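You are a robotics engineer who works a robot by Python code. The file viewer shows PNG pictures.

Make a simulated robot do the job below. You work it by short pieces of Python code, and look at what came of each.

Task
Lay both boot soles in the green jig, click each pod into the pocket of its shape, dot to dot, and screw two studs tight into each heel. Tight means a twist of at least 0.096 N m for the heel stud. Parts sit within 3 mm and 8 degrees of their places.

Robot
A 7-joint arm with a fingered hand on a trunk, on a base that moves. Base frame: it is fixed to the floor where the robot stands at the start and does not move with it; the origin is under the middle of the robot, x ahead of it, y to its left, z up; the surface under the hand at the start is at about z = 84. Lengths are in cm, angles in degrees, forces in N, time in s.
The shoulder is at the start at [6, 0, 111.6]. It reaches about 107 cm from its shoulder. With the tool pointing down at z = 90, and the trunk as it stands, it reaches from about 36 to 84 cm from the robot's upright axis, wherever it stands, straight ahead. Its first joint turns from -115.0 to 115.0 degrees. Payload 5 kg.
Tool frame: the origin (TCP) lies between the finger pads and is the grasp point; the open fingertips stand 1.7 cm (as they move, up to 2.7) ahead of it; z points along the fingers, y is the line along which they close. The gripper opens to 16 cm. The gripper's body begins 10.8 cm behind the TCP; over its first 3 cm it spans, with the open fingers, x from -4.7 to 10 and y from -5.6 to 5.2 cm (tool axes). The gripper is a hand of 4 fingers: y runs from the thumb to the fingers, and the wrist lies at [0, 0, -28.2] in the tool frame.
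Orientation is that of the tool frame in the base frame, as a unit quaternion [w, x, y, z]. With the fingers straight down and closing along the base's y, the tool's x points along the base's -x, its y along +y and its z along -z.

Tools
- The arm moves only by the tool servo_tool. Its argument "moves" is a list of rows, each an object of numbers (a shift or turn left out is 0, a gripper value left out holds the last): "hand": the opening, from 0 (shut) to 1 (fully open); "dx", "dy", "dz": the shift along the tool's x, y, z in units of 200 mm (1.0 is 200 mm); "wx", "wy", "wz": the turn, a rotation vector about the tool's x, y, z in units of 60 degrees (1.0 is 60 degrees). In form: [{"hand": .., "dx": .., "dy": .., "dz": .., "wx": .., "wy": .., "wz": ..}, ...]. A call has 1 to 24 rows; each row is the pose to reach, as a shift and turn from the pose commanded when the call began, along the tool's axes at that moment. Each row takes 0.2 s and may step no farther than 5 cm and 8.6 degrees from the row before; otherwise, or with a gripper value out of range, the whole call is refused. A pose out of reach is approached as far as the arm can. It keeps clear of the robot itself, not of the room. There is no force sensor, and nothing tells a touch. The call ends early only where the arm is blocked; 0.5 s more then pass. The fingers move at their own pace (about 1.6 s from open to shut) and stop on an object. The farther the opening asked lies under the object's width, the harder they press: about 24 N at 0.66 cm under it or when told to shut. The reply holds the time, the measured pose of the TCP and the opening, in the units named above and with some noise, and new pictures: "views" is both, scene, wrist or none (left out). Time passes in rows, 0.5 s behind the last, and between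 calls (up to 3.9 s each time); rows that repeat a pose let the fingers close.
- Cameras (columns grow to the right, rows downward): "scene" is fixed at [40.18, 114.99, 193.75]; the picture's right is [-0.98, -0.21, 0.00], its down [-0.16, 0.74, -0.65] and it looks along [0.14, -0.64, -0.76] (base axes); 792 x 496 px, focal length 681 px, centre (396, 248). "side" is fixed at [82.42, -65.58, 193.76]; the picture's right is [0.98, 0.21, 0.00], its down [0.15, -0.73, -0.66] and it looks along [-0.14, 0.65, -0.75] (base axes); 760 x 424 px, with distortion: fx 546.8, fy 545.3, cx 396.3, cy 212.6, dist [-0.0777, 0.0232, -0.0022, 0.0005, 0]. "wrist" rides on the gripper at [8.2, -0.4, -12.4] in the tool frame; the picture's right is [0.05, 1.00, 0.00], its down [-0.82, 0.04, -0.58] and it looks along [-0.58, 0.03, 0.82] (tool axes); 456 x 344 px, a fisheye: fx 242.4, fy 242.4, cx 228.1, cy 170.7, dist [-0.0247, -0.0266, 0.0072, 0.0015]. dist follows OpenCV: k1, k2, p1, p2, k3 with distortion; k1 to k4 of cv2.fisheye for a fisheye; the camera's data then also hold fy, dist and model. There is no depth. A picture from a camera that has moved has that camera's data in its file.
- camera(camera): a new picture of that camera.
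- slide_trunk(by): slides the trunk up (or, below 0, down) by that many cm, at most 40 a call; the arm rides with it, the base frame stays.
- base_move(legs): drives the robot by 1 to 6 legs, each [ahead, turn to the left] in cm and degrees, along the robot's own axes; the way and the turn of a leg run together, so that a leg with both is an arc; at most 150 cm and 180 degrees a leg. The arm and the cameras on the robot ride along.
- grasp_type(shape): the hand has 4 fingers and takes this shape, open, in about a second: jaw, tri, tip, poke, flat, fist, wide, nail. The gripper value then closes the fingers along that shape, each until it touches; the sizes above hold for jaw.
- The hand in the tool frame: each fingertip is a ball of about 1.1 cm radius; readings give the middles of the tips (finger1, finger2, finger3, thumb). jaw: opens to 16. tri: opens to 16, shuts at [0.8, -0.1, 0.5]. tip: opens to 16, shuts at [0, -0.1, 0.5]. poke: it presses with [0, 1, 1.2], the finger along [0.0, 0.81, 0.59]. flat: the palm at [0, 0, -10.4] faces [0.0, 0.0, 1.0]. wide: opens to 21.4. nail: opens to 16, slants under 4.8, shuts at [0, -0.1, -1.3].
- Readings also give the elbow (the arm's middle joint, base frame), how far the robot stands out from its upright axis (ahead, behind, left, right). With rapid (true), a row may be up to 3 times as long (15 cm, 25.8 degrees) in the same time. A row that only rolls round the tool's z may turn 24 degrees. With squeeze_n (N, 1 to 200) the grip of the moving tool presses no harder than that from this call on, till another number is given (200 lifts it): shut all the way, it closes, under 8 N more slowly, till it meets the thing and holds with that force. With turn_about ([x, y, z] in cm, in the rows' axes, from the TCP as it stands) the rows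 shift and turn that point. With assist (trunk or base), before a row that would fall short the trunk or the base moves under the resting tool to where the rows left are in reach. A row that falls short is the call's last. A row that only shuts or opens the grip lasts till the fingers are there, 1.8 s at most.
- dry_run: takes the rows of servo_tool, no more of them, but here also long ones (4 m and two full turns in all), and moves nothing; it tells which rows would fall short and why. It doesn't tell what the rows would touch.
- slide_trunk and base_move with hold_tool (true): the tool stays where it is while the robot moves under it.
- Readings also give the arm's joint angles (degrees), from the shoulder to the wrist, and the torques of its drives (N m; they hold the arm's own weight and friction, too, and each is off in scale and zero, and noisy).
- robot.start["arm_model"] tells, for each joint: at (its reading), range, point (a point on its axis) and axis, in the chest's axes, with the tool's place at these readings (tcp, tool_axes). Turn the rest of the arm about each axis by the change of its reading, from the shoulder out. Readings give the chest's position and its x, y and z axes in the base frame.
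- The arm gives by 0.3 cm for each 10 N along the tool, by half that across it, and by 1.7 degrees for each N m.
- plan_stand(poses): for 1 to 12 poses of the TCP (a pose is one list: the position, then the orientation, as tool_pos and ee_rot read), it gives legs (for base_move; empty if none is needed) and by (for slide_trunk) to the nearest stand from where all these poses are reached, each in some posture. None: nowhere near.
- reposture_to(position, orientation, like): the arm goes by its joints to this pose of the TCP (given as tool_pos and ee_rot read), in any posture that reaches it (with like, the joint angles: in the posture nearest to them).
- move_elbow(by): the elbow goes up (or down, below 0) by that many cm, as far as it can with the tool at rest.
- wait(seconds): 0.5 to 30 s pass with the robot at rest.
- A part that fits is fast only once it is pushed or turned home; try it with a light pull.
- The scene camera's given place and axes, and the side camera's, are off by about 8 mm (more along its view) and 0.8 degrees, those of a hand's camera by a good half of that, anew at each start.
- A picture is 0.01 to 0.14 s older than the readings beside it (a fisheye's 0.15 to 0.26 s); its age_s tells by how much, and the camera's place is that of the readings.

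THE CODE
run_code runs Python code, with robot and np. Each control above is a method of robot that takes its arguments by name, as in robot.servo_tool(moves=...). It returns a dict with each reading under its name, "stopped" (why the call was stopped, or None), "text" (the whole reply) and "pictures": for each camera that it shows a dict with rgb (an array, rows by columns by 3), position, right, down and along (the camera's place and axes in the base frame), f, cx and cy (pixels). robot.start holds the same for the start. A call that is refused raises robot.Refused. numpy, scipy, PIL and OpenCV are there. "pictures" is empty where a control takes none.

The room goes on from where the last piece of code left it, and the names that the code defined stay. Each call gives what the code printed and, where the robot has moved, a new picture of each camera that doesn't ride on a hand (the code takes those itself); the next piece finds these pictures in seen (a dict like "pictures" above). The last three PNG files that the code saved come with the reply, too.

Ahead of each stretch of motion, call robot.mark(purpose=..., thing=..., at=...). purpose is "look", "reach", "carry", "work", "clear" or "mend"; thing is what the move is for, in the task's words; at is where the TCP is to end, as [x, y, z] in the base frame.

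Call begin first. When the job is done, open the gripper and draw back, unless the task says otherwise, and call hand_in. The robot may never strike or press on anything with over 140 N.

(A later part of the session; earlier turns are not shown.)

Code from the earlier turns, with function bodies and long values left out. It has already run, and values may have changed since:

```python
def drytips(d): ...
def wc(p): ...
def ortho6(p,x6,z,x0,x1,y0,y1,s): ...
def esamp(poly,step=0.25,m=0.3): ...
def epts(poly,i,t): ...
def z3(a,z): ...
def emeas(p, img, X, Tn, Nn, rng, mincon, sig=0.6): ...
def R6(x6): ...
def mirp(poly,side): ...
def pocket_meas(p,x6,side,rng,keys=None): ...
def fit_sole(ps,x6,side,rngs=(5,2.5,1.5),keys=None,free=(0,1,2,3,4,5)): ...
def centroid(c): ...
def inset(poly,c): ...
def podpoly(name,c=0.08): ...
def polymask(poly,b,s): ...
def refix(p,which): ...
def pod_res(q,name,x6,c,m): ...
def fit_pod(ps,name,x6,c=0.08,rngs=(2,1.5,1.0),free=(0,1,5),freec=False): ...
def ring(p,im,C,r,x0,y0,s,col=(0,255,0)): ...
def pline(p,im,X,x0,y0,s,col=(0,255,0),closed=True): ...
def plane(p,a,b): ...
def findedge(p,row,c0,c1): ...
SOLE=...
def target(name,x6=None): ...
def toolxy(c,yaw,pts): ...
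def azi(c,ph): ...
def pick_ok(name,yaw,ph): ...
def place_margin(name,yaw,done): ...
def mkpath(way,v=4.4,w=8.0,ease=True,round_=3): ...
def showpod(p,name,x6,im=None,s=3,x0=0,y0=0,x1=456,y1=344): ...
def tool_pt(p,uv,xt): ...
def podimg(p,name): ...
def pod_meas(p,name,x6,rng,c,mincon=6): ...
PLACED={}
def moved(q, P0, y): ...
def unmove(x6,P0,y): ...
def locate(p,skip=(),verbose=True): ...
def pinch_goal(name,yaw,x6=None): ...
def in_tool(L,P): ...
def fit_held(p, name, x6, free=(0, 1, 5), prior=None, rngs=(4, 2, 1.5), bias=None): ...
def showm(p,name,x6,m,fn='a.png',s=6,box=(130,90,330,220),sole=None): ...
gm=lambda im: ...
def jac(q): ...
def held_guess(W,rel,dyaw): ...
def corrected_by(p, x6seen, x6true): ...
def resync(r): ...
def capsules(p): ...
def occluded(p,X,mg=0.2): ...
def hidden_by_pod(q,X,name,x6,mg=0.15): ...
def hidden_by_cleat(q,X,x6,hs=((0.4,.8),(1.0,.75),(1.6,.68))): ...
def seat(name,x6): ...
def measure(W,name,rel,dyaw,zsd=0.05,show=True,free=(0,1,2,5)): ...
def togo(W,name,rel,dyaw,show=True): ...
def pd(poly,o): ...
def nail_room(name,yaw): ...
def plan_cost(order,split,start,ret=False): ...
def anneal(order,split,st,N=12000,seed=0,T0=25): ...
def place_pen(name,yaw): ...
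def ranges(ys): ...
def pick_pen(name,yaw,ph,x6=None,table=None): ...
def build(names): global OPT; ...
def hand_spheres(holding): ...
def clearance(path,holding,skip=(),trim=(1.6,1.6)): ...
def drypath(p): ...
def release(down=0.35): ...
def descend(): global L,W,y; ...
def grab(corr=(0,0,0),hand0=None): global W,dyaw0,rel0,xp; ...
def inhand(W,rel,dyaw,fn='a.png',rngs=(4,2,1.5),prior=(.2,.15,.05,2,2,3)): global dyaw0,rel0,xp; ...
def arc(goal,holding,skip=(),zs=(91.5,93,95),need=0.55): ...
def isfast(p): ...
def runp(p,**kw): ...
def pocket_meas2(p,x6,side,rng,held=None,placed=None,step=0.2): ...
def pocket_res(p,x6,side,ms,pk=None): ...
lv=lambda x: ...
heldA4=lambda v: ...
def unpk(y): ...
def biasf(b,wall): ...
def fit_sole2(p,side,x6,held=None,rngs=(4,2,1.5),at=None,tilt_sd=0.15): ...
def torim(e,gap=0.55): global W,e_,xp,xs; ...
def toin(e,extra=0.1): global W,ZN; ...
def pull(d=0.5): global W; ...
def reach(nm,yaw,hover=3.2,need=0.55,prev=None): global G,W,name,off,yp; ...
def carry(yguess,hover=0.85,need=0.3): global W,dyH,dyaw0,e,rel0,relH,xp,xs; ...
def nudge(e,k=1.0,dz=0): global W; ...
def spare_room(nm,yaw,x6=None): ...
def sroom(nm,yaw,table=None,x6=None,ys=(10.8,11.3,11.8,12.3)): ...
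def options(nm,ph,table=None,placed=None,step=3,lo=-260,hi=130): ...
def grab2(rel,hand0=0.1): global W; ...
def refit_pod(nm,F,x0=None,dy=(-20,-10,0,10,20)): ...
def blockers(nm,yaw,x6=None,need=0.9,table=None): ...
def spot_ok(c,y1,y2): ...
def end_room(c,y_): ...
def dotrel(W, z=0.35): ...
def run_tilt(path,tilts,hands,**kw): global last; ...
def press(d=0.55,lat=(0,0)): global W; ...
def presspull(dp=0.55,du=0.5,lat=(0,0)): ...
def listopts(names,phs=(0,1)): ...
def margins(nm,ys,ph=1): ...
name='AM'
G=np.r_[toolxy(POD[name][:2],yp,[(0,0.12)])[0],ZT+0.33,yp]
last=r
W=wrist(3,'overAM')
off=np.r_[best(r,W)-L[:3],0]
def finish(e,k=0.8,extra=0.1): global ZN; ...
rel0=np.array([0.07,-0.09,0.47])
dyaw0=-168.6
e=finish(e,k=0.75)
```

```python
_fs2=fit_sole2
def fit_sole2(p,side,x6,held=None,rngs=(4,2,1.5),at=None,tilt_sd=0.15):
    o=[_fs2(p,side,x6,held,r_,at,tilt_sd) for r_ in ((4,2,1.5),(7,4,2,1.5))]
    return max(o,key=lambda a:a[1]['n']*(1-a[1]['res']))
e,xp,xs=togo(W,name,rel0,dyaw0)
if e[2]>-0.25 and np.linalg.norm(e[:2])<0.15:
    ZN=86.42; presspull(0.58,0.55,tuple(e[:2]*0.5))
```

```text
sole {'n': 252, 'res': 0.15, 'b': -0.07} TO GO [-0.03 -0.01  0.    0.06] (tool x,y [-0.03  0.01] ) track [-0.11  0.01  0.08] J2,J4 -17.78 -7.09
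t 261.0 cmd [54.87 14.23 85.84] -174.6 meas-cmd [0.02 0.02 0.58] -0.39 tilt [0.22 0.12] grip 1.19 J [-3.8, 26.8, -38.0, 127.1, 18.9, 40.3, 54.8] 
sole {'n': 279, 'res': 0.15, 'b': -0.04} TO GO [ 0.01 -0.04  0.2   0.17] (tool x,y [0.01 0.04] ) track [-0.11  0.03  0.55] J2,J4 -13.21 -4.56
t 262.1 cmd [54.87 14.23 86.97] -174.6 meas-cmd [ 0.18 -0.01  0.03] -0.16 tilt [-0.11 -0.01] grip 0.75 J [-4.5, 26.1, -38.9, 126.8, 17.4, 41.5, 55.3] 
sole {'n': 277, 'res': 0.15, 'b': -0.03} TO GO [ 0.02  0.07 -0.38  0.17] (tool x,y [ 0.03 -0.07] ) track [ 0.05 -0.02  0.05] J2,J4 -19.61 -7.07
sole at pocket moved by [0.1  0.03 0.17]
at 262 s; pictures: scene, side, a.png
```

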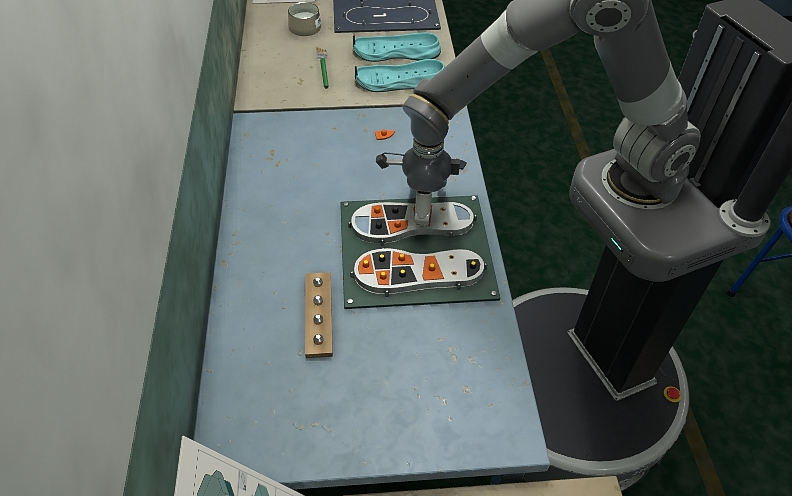

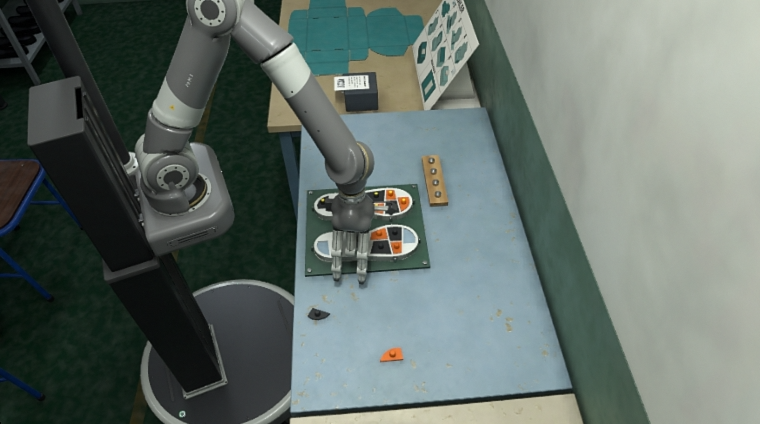

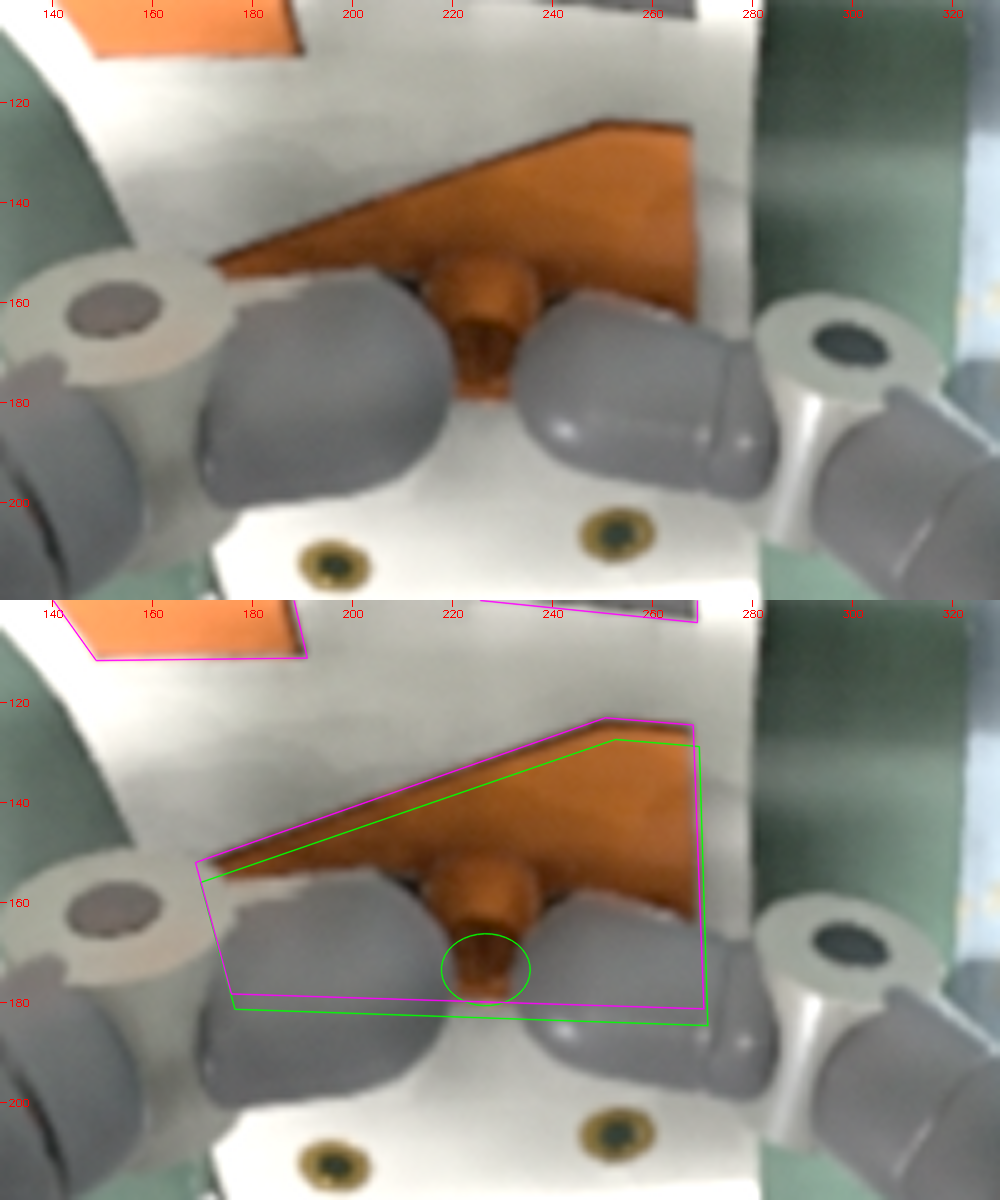

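```python
PLACED[name]=True; print(pick_pen('BH',-108,1)); release(0.3); reach('BH',-108)
```

```text
(0, set())
path rows 13 clearance (3.33, 'B2', [54.9, 14.2, 86.7, -174.6])
t 266.7 cmd [50.88 -5.76 87.4 ] -108.0 meas-cmd [-0.07 -0.12  0.06] -0.23 tilt [-0.04  0.25] grip 1.86 J [31.5, 21.9, -30.1, 128.7, 9.7, 39.3, -32.3] 
locate [('BH', 83)] [ 0.27  0.02 -0.06 -0.   -0.01 -0.01  0.5   0.02] sd [0.03 0.06 0.12]
off [-0.16  0.01  0.05  0.  ] goal-L [-0.09  0.08 -3.24  0.38]
at 267 s; pictures: scene, side, b.png
```

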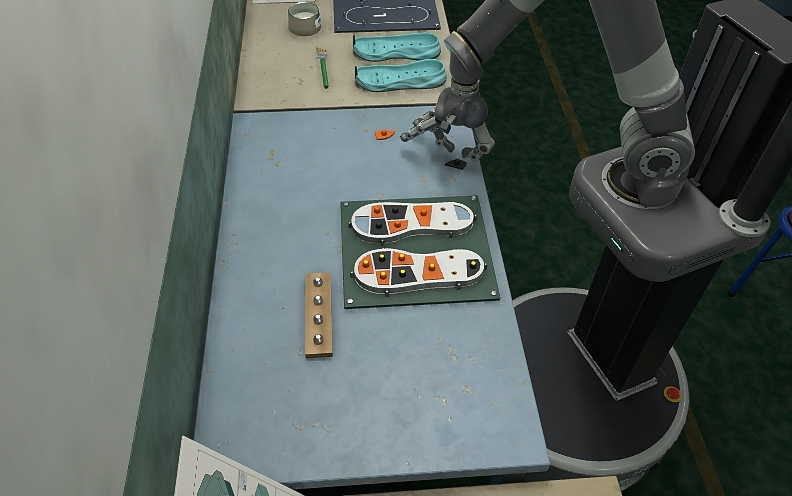

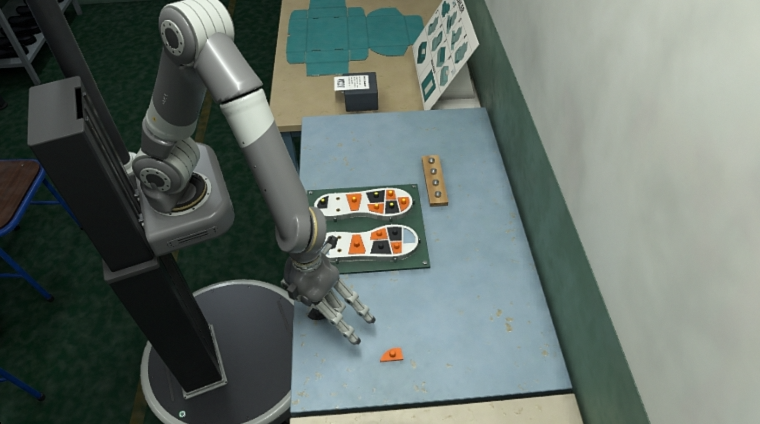

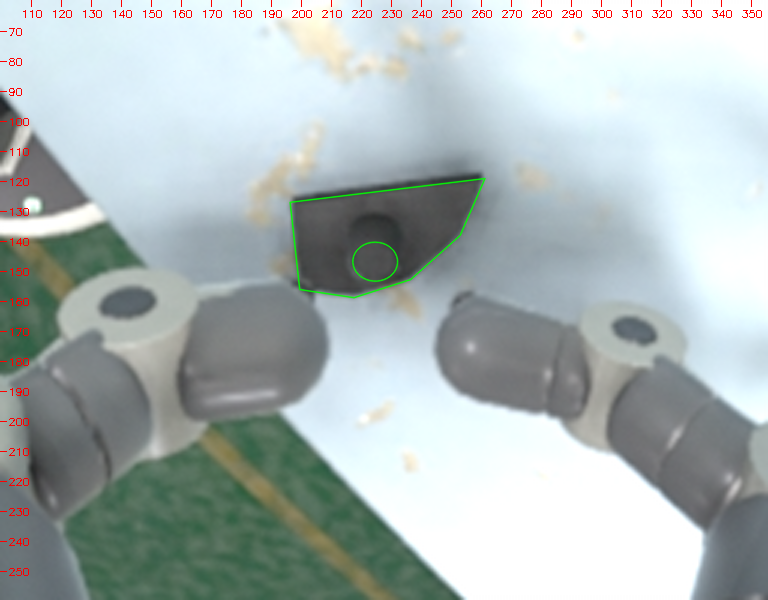

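```python
L,y=locate(W,verbose=False); off[:2]=(off[:2]+(G-L)[:2])/2; off[2]=0.0; rel=descend()
```

```text
t 268.0 cmd [50.75 -5.71 84.2 ] -108.0 meas-cmd [0.06 0.09 0.09] 0.27 tilt [-0.04  0.25] grip 1.91 J [34.5, 25.8, -26.8, 129.3, 15.0, 34.3, -34.8] 
locate [('BH', 41)] [ 0.32  0.12 -0.08 -0.   -0.02 -0.07  0.5  -0.02] sd [0.04 0.08 0.13]
pod in tool [-0.09 -0.05  0.46] tips [0.06, 2.02, -1.21] [0.03, -2.36, -1.35] J2 -19.86
at 268 s; pictures: scene, side, a.png
```

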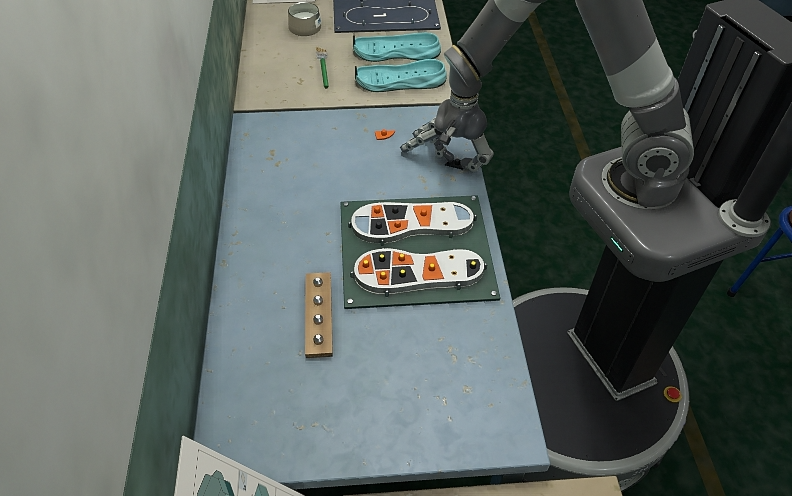

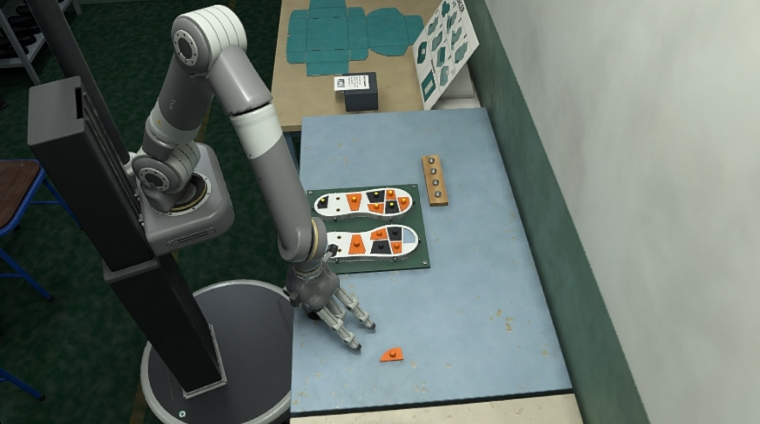

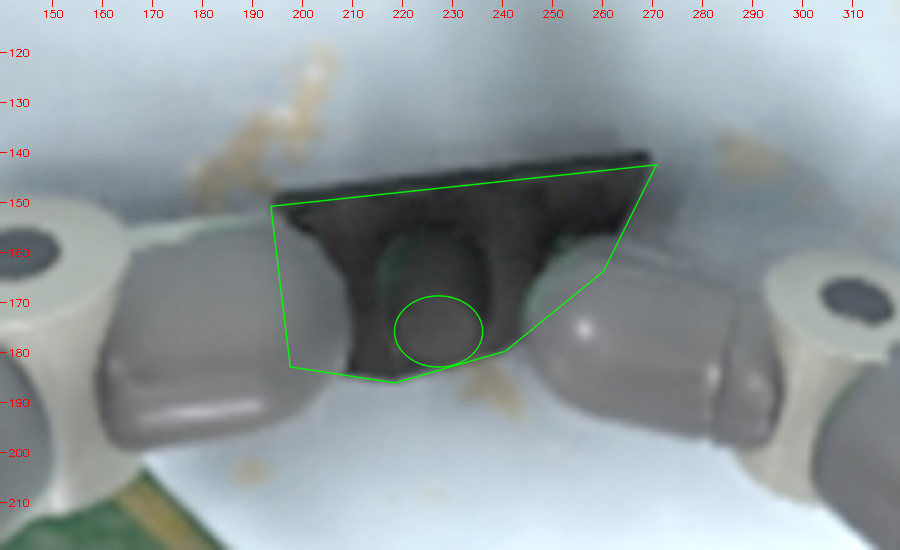

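```python
grab2(np.array([-0.05,-0.09,0.43]),hand0=0.097)
```

```text
t 270.1 cmd [50.77 -5.77 86.75] -108.0 meas-cmd [ 0.03 -0.16 -0.01] 0.27 tilt [-0.04  0.25] grip 0.99 J [32.5, 22.8, -29.1, 129.0, 11.0, 37.9, -33.2] 
[[3.0, 10.0, 0.18], [0.0, 1.41, -1.33], [-3.06, 10.1, 0.28], [-0.08, -1.72, -1.52]]
  free fit [ 0.01 -0.11  0.41] [ 1.3 -0.1  1. ] 0.11 [0.04, 0.13, 0.23, 3.51, 3.79, 1.9]
  in hand [-0.01 -0.09  0.45] -173.85 {'n': 41, 'edges': [7, 0, 0, 0, 0, 34], 'res': 0.11, 'b': 0.0, 'sd': [0.04, 0.03, 0.05, 0.42]} grip 0.99
at 270 s; pictures: scene, side, a.png
```

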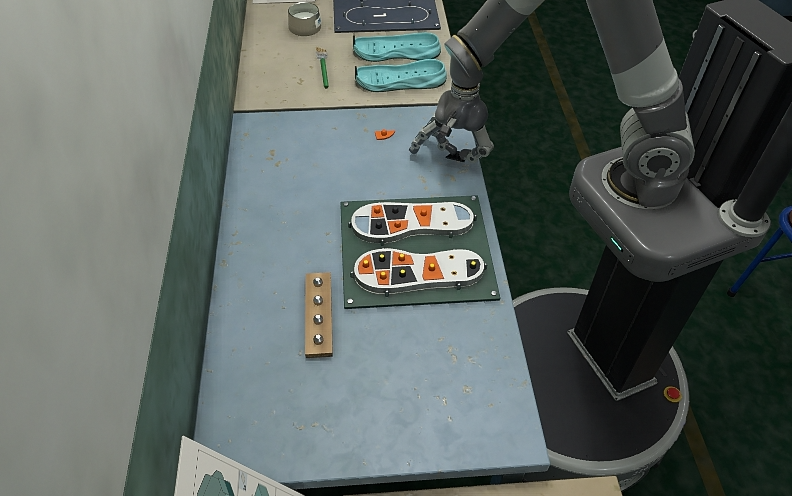

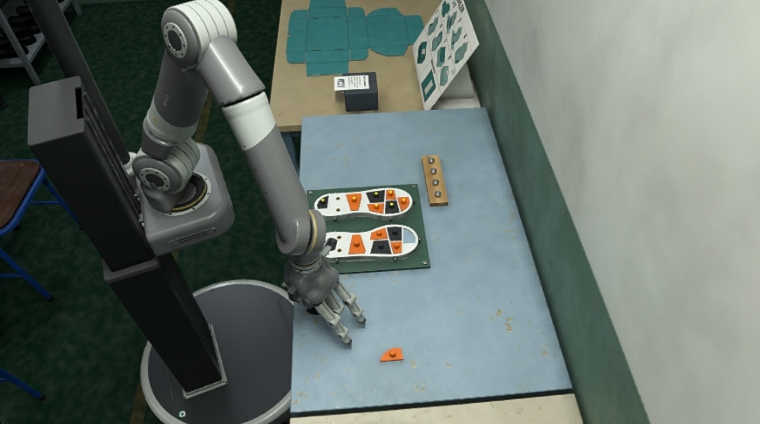

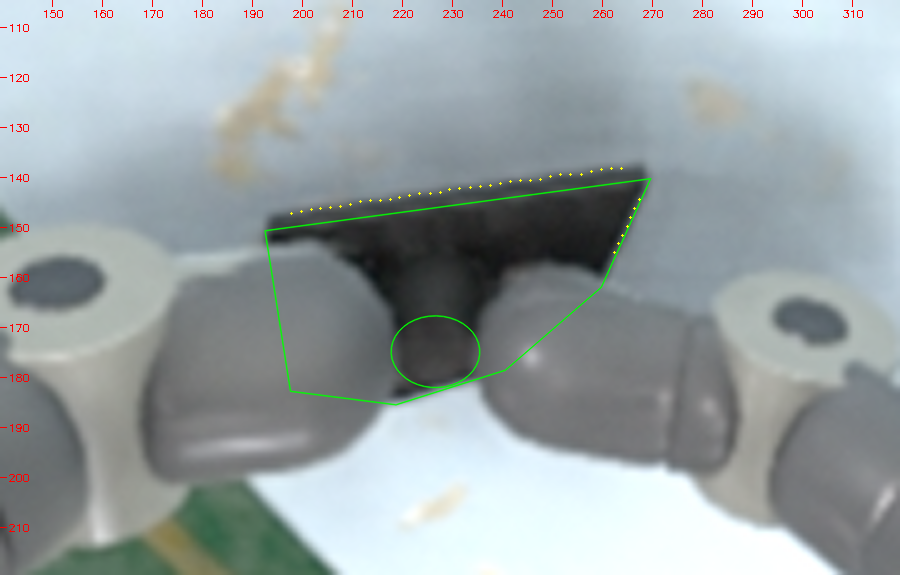

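```python
print(xs.round(2),SOLE['B']); SOLE['B']=SOLE['B']-np.array([0.18,0,0,0,0,0]); rel0[1]=-0.11; carry(-170,hover=0.95); print(last['fingertips'])
```

```text
[50.26 13.92 84.63  0.01  0.03 16.46] [50.67 13.85 84.69  0.    0.   16.54]
place yaw -169.6 (0, {})
path rows 12 clearance (5.16, 'BM', [47.0, 11.9, 87.5, -169.6])
t 272.9 cmd [46.96 11.87 87.49] -169.6 meas-cmd [0.08 0.11 0.07] 0.05 tilt [-0.13  0.22] grip 0.99 J [-4.8, 15.2, -39.7, 140.2, 11.4, 34.4, 55.3] 
  free fit [-0.01 -0.1   0.44] [ 0.1 -0.1 -0.2] 0.14 [0.12, 0.08, 0.26, 2.98, 3.72, 1.62]
  in hand [-0.01 -0.1   0.45] -173.96 {'n': 21, 'edges': [7, 0, 0, 0, 0, 14], 'res': 0.15, 'b': 0.02, 'sd': [0.03, 0.03, 0.04, 0.4]} grip 0.99
  change [ 0.    0.01 -0.  ] -0.11
sole {'n': 77, 'res': 0.14, 'b': 0.08} TO GO [ 0.1  -0.01 -1.06  0.42] (tool x,y [0.1  0.03] ) track [-0.02  0.04  0.08] J2,J4 -13.98 -6.36
[[3.0, 10.0, 0.18], [0.0, 1.41, -1.33], [-3.06, 9.95, 0.17], [-0.08, -1.72, -1.52]]
at 273 s; pictures: scene, side, b.png, a.png
```

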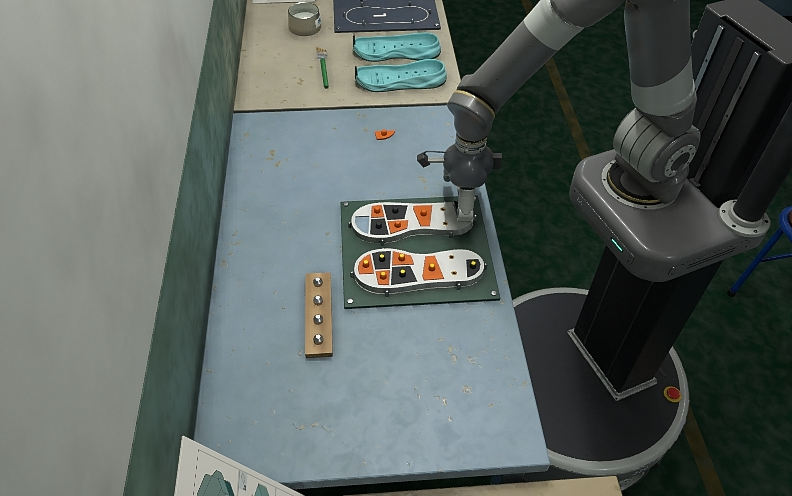

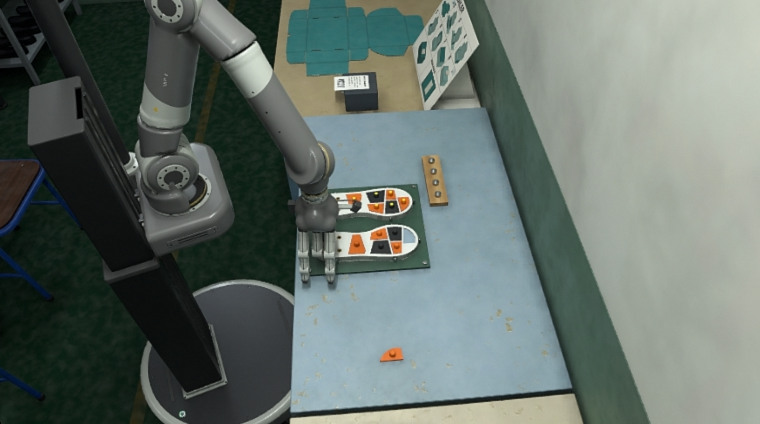

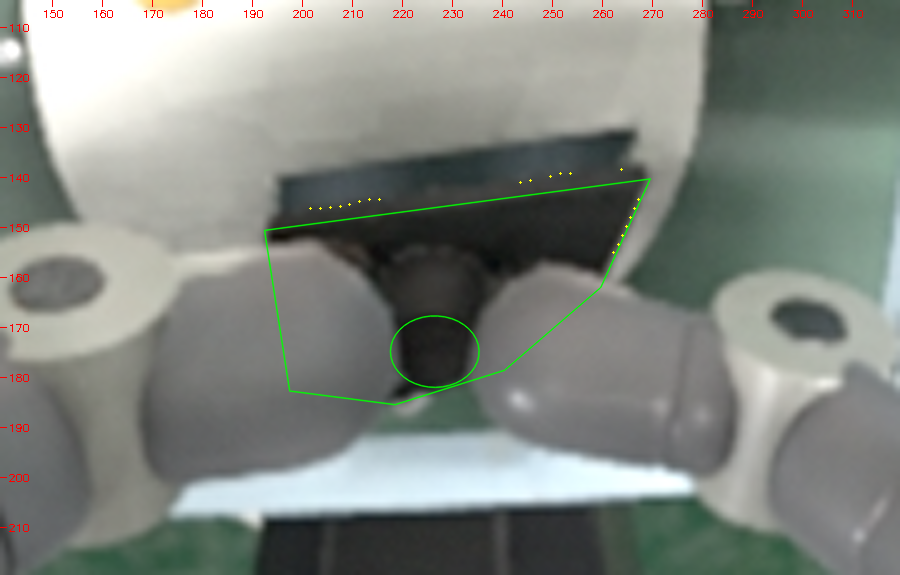

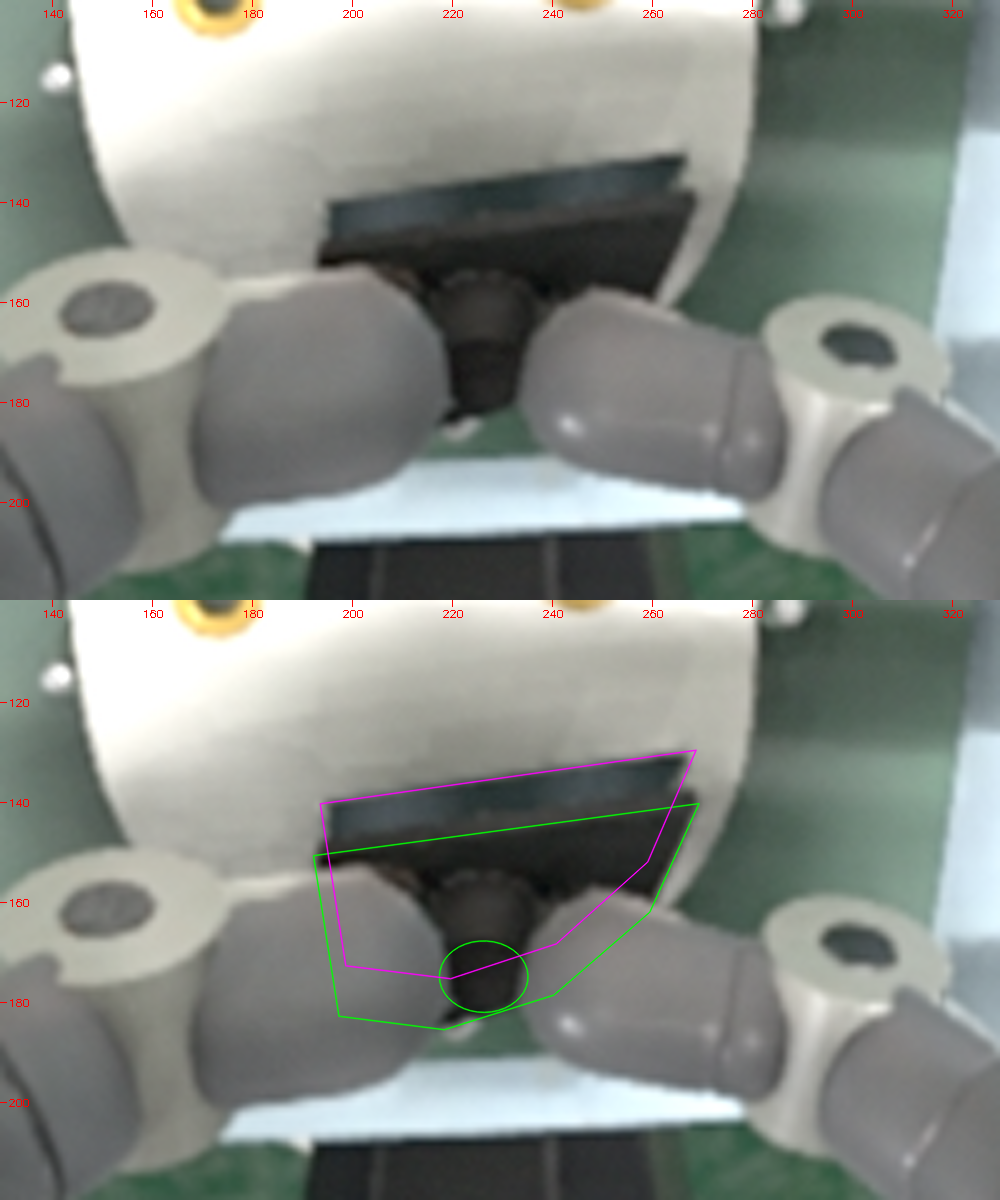

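```python
e[:2]*=0.4; e,xp,xs=torim(e,gap=0.62)
```

```text
t 273.7 cmd [47.   11.87 87.04] -169.2 meas-cmd [0.2  0.07 0.09] 0.09 tilt [-0.14  0.22] grip 0.99 J [-3.9, 16.1, -38.8, 140.1, 12.8, 33.6, 54.0] 
sole {'n': 75, 'res': 0.11, 'b': 0.12} TO GO [ 0.05 -0.01 -0.52 -0.11] (tool x,y [0.05 0.02] ) track [0.07 0.03 0.04] J2,J4 -14.47 -6.91
at 274 s; pictures: scene, side, a.png
```

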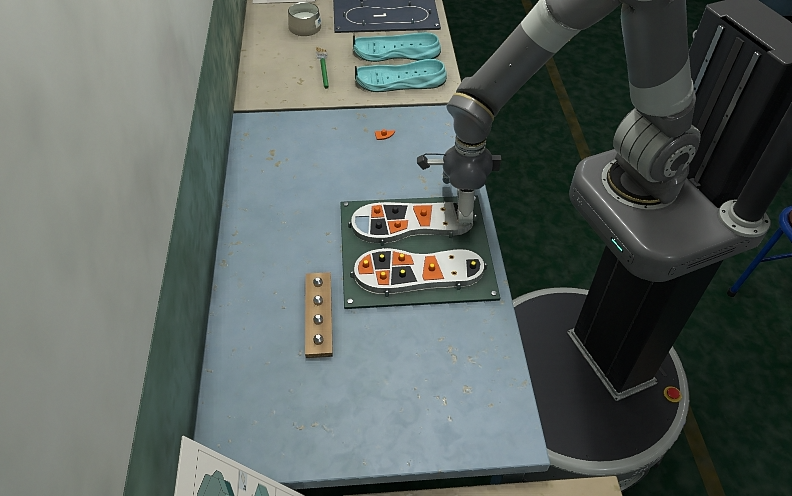

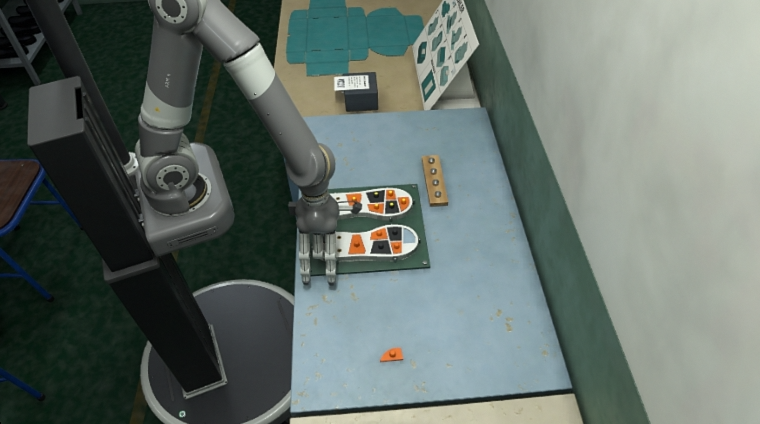

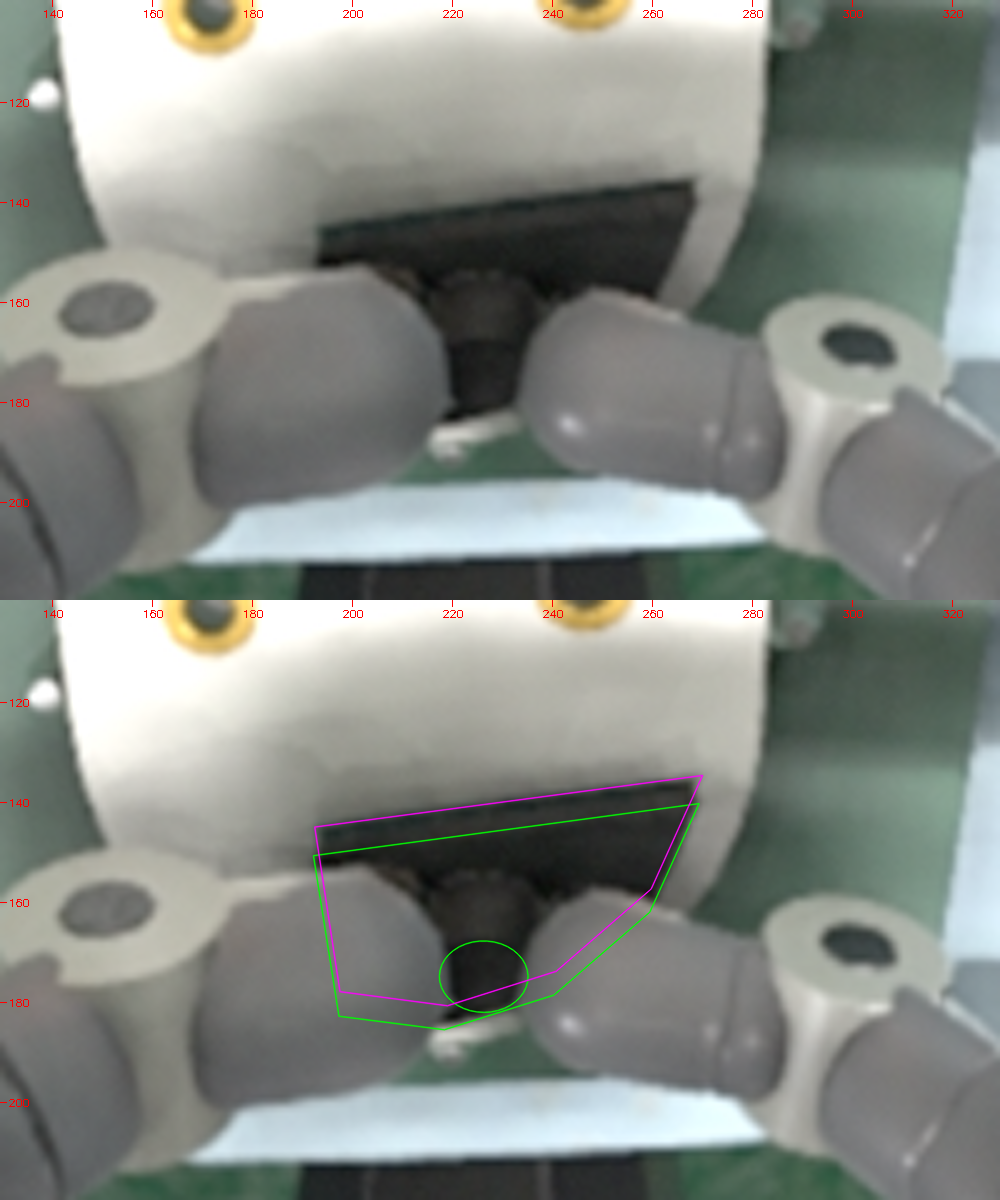

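```python
e=finish(e,k=0.4)
```

```text
t 274.6 cmd [47.02 11.87 86.42] -169.3 meas-cmd [0.04 0.03 0.1 ] 0.17 tilt [-0.02  0.23] grip 1.01 J [-2.9, 17.0, -37.8, 140.4, 14.5, 32.5, 52.9] 
sole {'n': 79, 'res': 0.14, 'b': 0.02} TO GO [ 0.03 -0.02 -0.01 -0.2 ] (tool x,y [0.02 0.02] ) track [-0.07  0.02  0.09] J2,J4 -14.12 -5.55
t 275.4 cmd [47.03 11.86 85.88] -169.3 meas-cmd [-0.03 -0.01  0.43] 0.05 tilt [-0.02  0.23] grip 1.24 J [-2.4, 17.3, -37.3, 140.4, 15.4, 32.1, 52.3] 
sole {'n': 78, 'res': 0.13, 'b': 0.02} TO GO [ 0.09 -0.02  0.24 -0.1 ] (tool x,y [0.09 0.03] ) track [-0.07  0.03  0.5 ] J2,J4 -9.8 -3.8
t 276.3 cmd [47.03 11.86 87.01] -169.3 meas-cmd [ 0.09 -0.11  0.  ] 0.16 tilt [-0.15  0.33] grip 0.97 J [-3.8, 16.2, -38.7, 140.3, 13.0, 33.4, 53.8] 
sole {'n': 79, 'res': 0.09, 'b': -0.12} TO GO [0.09 0.01 0.   0.07] (tool x,y [0.09 0.01] ) track [-0.04 -0.04  0.03] J2,J4 -14.89 -6.81
sole at pocket moved by [-0.01 -0.03  0.33]
at 276 s; pictures: scene, side, a.png
```

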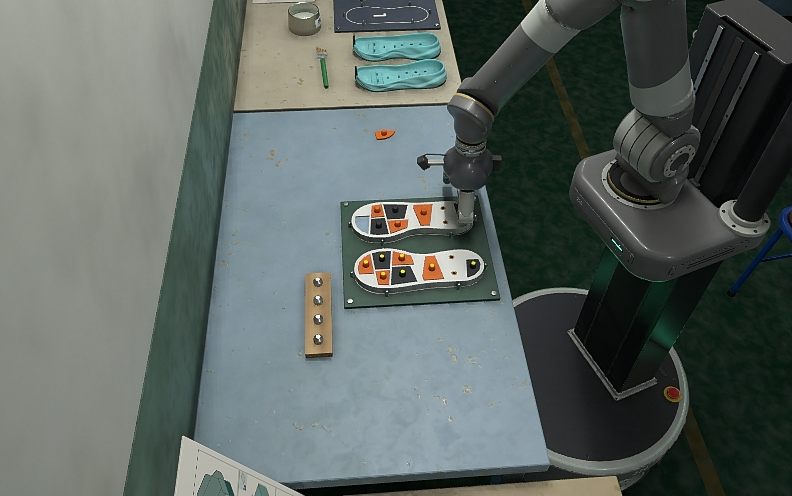

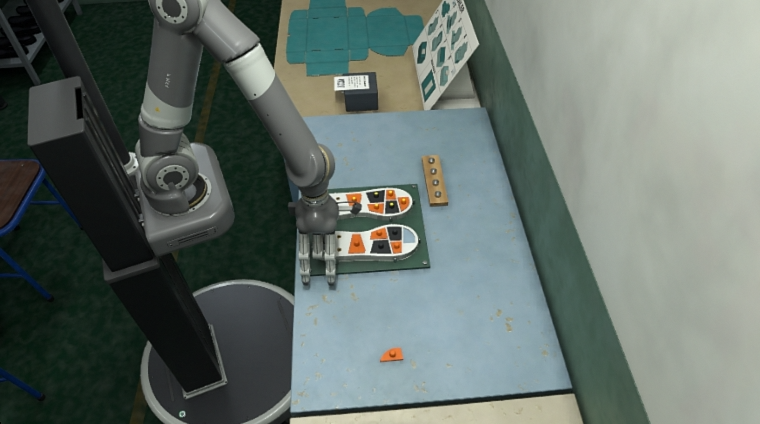

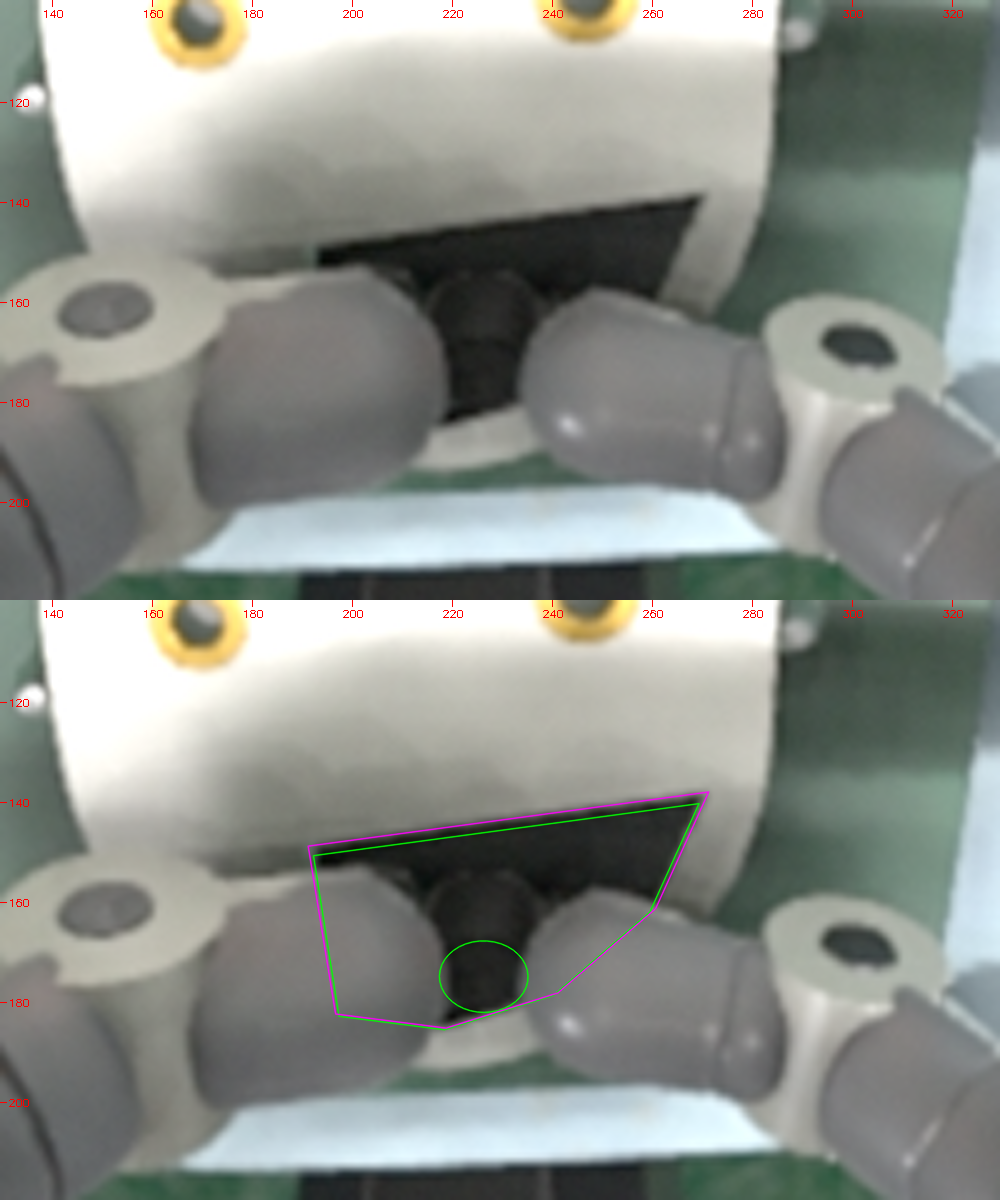

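```python
PLACED[name]=True; print(pick_pen('BT',-66,1)); release(0.52); reach('BT',-66)
```

```text
(0, set())
path rows 17 clearance (6.44, 'BM', [49.9, 8.8, 90.9, -156.3])
t 281.6 cmd [ 70.09 -12.13  87.4 ] -66.0 meas-cmd [0.12 0.04 0.11] -0.17 tilt [-0.13  0.22] grip 1.93 J [46.8, 42.1, -14.7, 89.2, -2.8, 59.1, -70.0] 
locate [('BT', 89)] [-0.07 -0.04  0.05 -0.02  0.02  0.07  0.22  0.  ] sd [0.04 0.06 0.13]
off [0.04 0.03 0.04 0.  ] goal-L [-0.11 -0.05 -3.27  0.01]
at 282 s; pictures: scene, side, b.png
```

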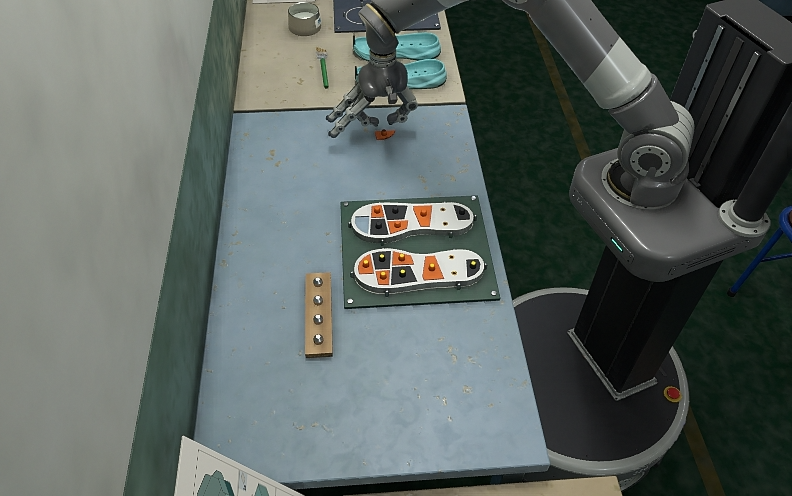

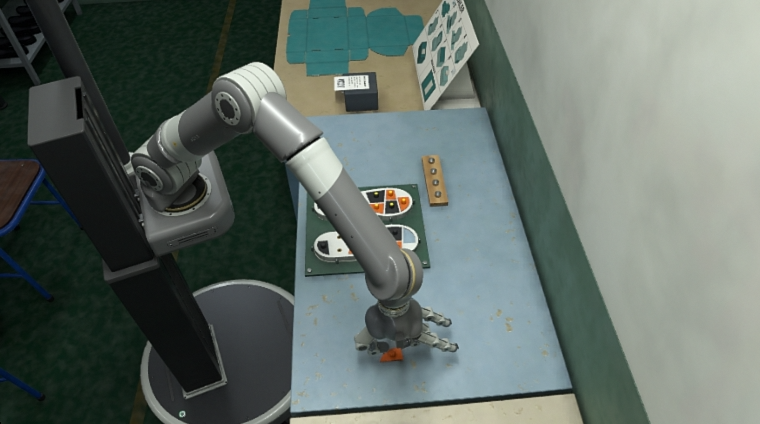

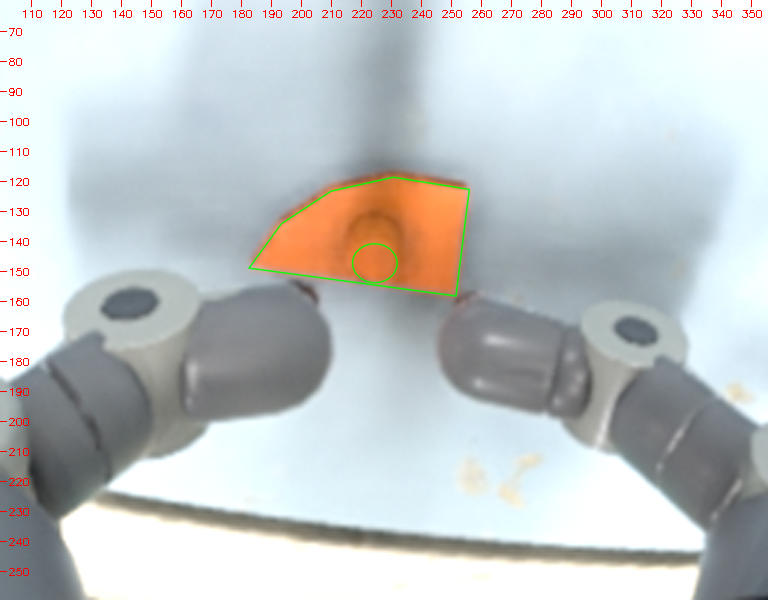

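```python
L,y=locate(W,verbose=False); off[:2]=(off[:2]+(G-L)[:2])/2; off[2]=0.0; rel=descend()
```

```text
t 282.7 cmd [ 70.06 -12.14  84.2 ] -66.0 meas-cmd [ 0.01 -0.1   0.08] -0.17 tilt [-0.13  0.22] grip 1.95 J [47.5, 44.8, -14.0, 89.6, -1.0, 55.3, -69.4] 
locate [('BT', 35)] [-0.02  0.    0.09 -0.02  0.    0.03  0.11  0.  ] sd [0.05 0.07 0.14]
pod in tool [ 0.08 -0.09  0.48] tips [-0.03, 2.03, -1.15] [-0.07, -2.26, -1.38] J2 -29.21
at 283 s; pictures: scene, side, a.png
```

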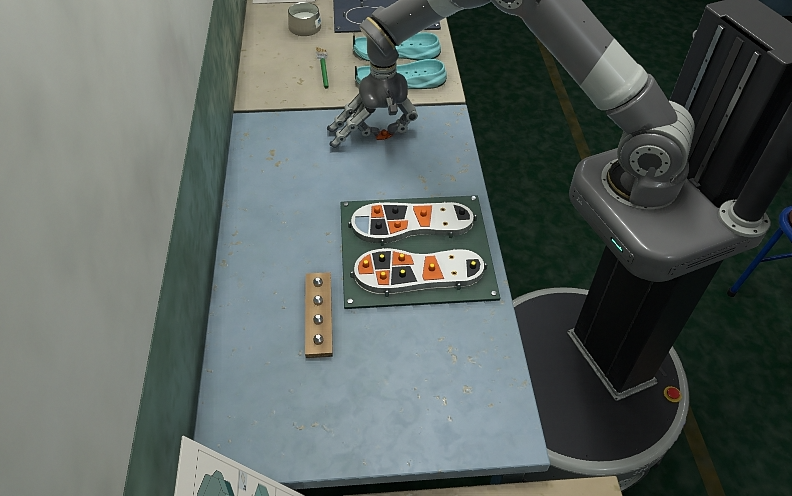

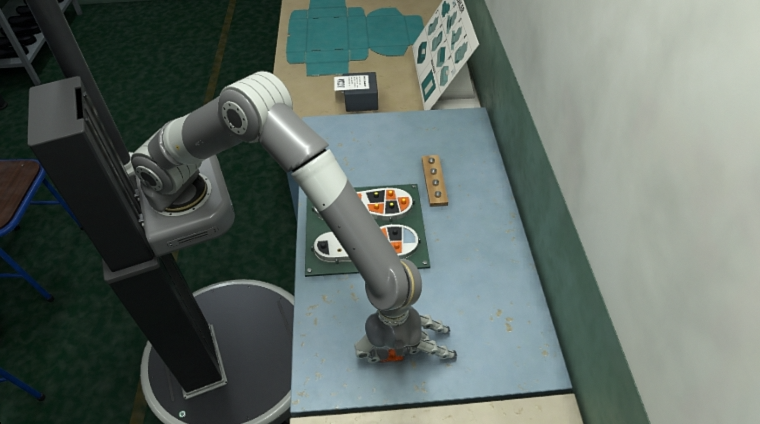

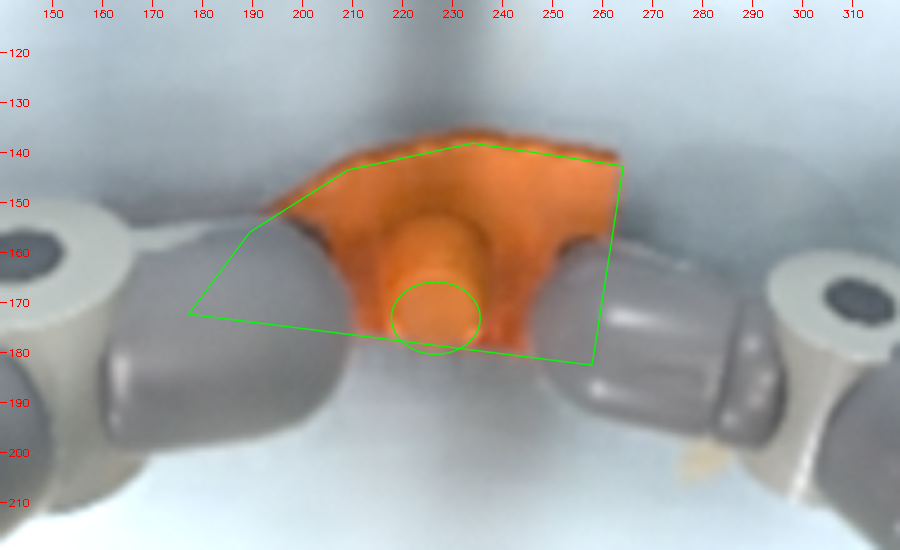

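```python
grab2(np.array([0.09,-0.10,0.44]))
```

```text
t 284.9 cmd [ 70.05 -12.05  86.71] -66.0 meas-cmd [ 0.03 -0.09  0.03] -0.17 tilt [-0.13  0.22] grip 0.84 J [47.1, 42.5, -14.4, 89.6, -2.5, 58.1, -69.7] 
[[2.97, 9.9, 0.21], [0.04, 1.29, -1.23], [-2.95, 11.15, -0.3], [-0.01, -1.7, -1.39]]
  free fit [-0.04 -0.12  0.49] [-0.6  1.1 -0.2] 0.1 [0.07, 0.08, 0.24, 3.18, 3.82, 1.71]
  in hand [-0.01 -0.12  0.45] 179.08 {'n': 30, 'edges': [0, 0, 6, 9, 11, 4], 'res': 0.11, 'b': 0.32, 'sd': [0.02, 0.03, 0.05, 0.64]} grip 0.84
at 285 s; pictures: scene, side, a.png
```

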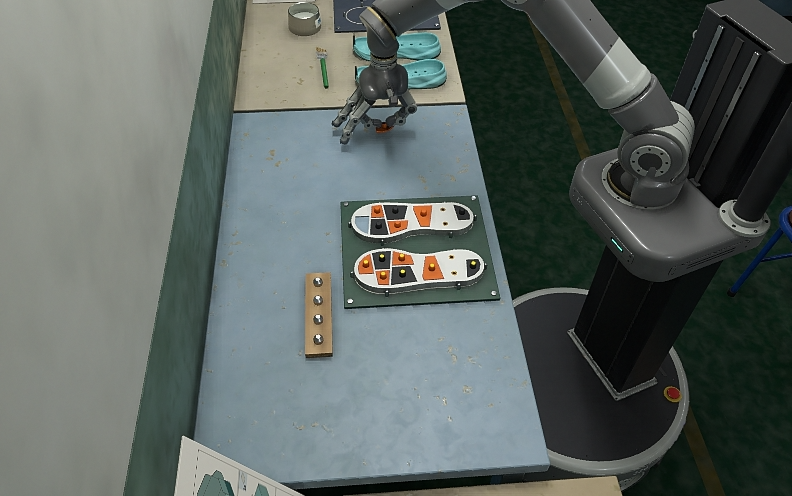

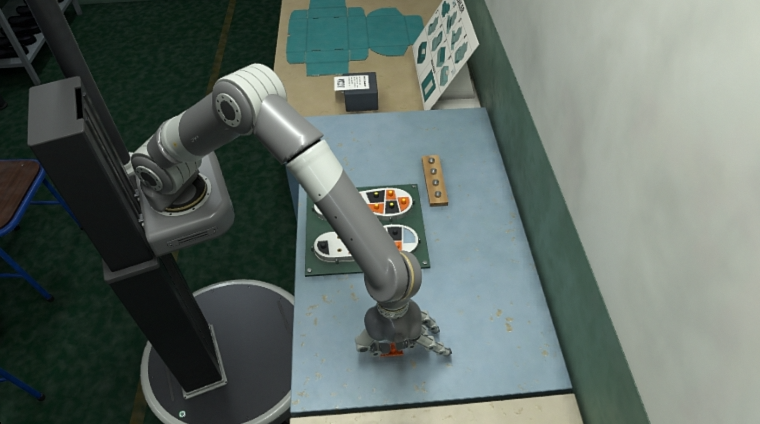

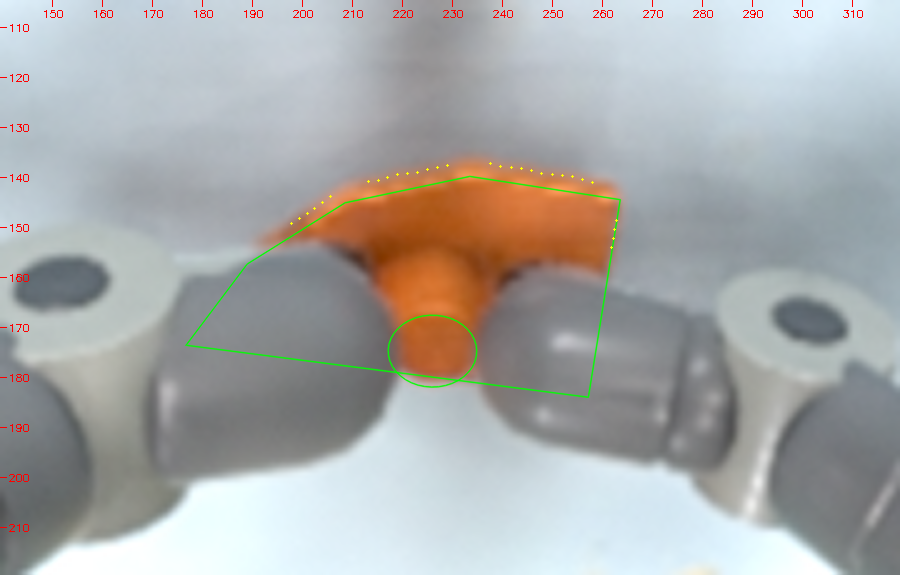

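```python
carry(-162,hover=0.95); print(last['fingertips'])
```

```text
place yaw -162.5 (0, {})
path rows 17 clearance (0.71, 'B4', [67.1, 19.6, 87.8, -162.5])
t 288.6 cmd [67.08 19.63 87.49] -162.5 meas-cmd [ 0.11 -0.06  0.03] 0.26 tilt [-0.15  0.21] grip 0.76 J [-2.9, 39.6, -37.4, 102.9, 16.4, 56.6, 43.5] 
  free fit [ 0.07 -0.11  0.46] [-0.5  0.9  0.4] 0.14 [0.1, 0.07, 0.25, 3.16, 3.73, 1.73]
  in hand [ 0.08 -0.12  0.46] 179.31 {'n': 31, 'edges': [0, 0, 7, 9, 11, 4], 'res': 0.14, 'b': 0.39, 'sd': [0.03, 0.02, 0.04, 0.51]} grip 0.76
  change [0.09 0.01 0.01] 0.23
sole {'n': 300, 'res': 0.18, 'b': 0.12} TO GO [-0.07  0.17 -1.38 -0.11] (tool x,y [-0.01 -0.18] ) track [0.01 0.05 0.12] J2,J4 -27.61 -8.14
[[2.97, 9.9, 0.21], [0.04, 1.29, -1.23], [-3.02, 11.05, -0.27], [-0.01, -1.7, -1.39]]
at 289 s; pictures: scene, side, b.png, a.png
```

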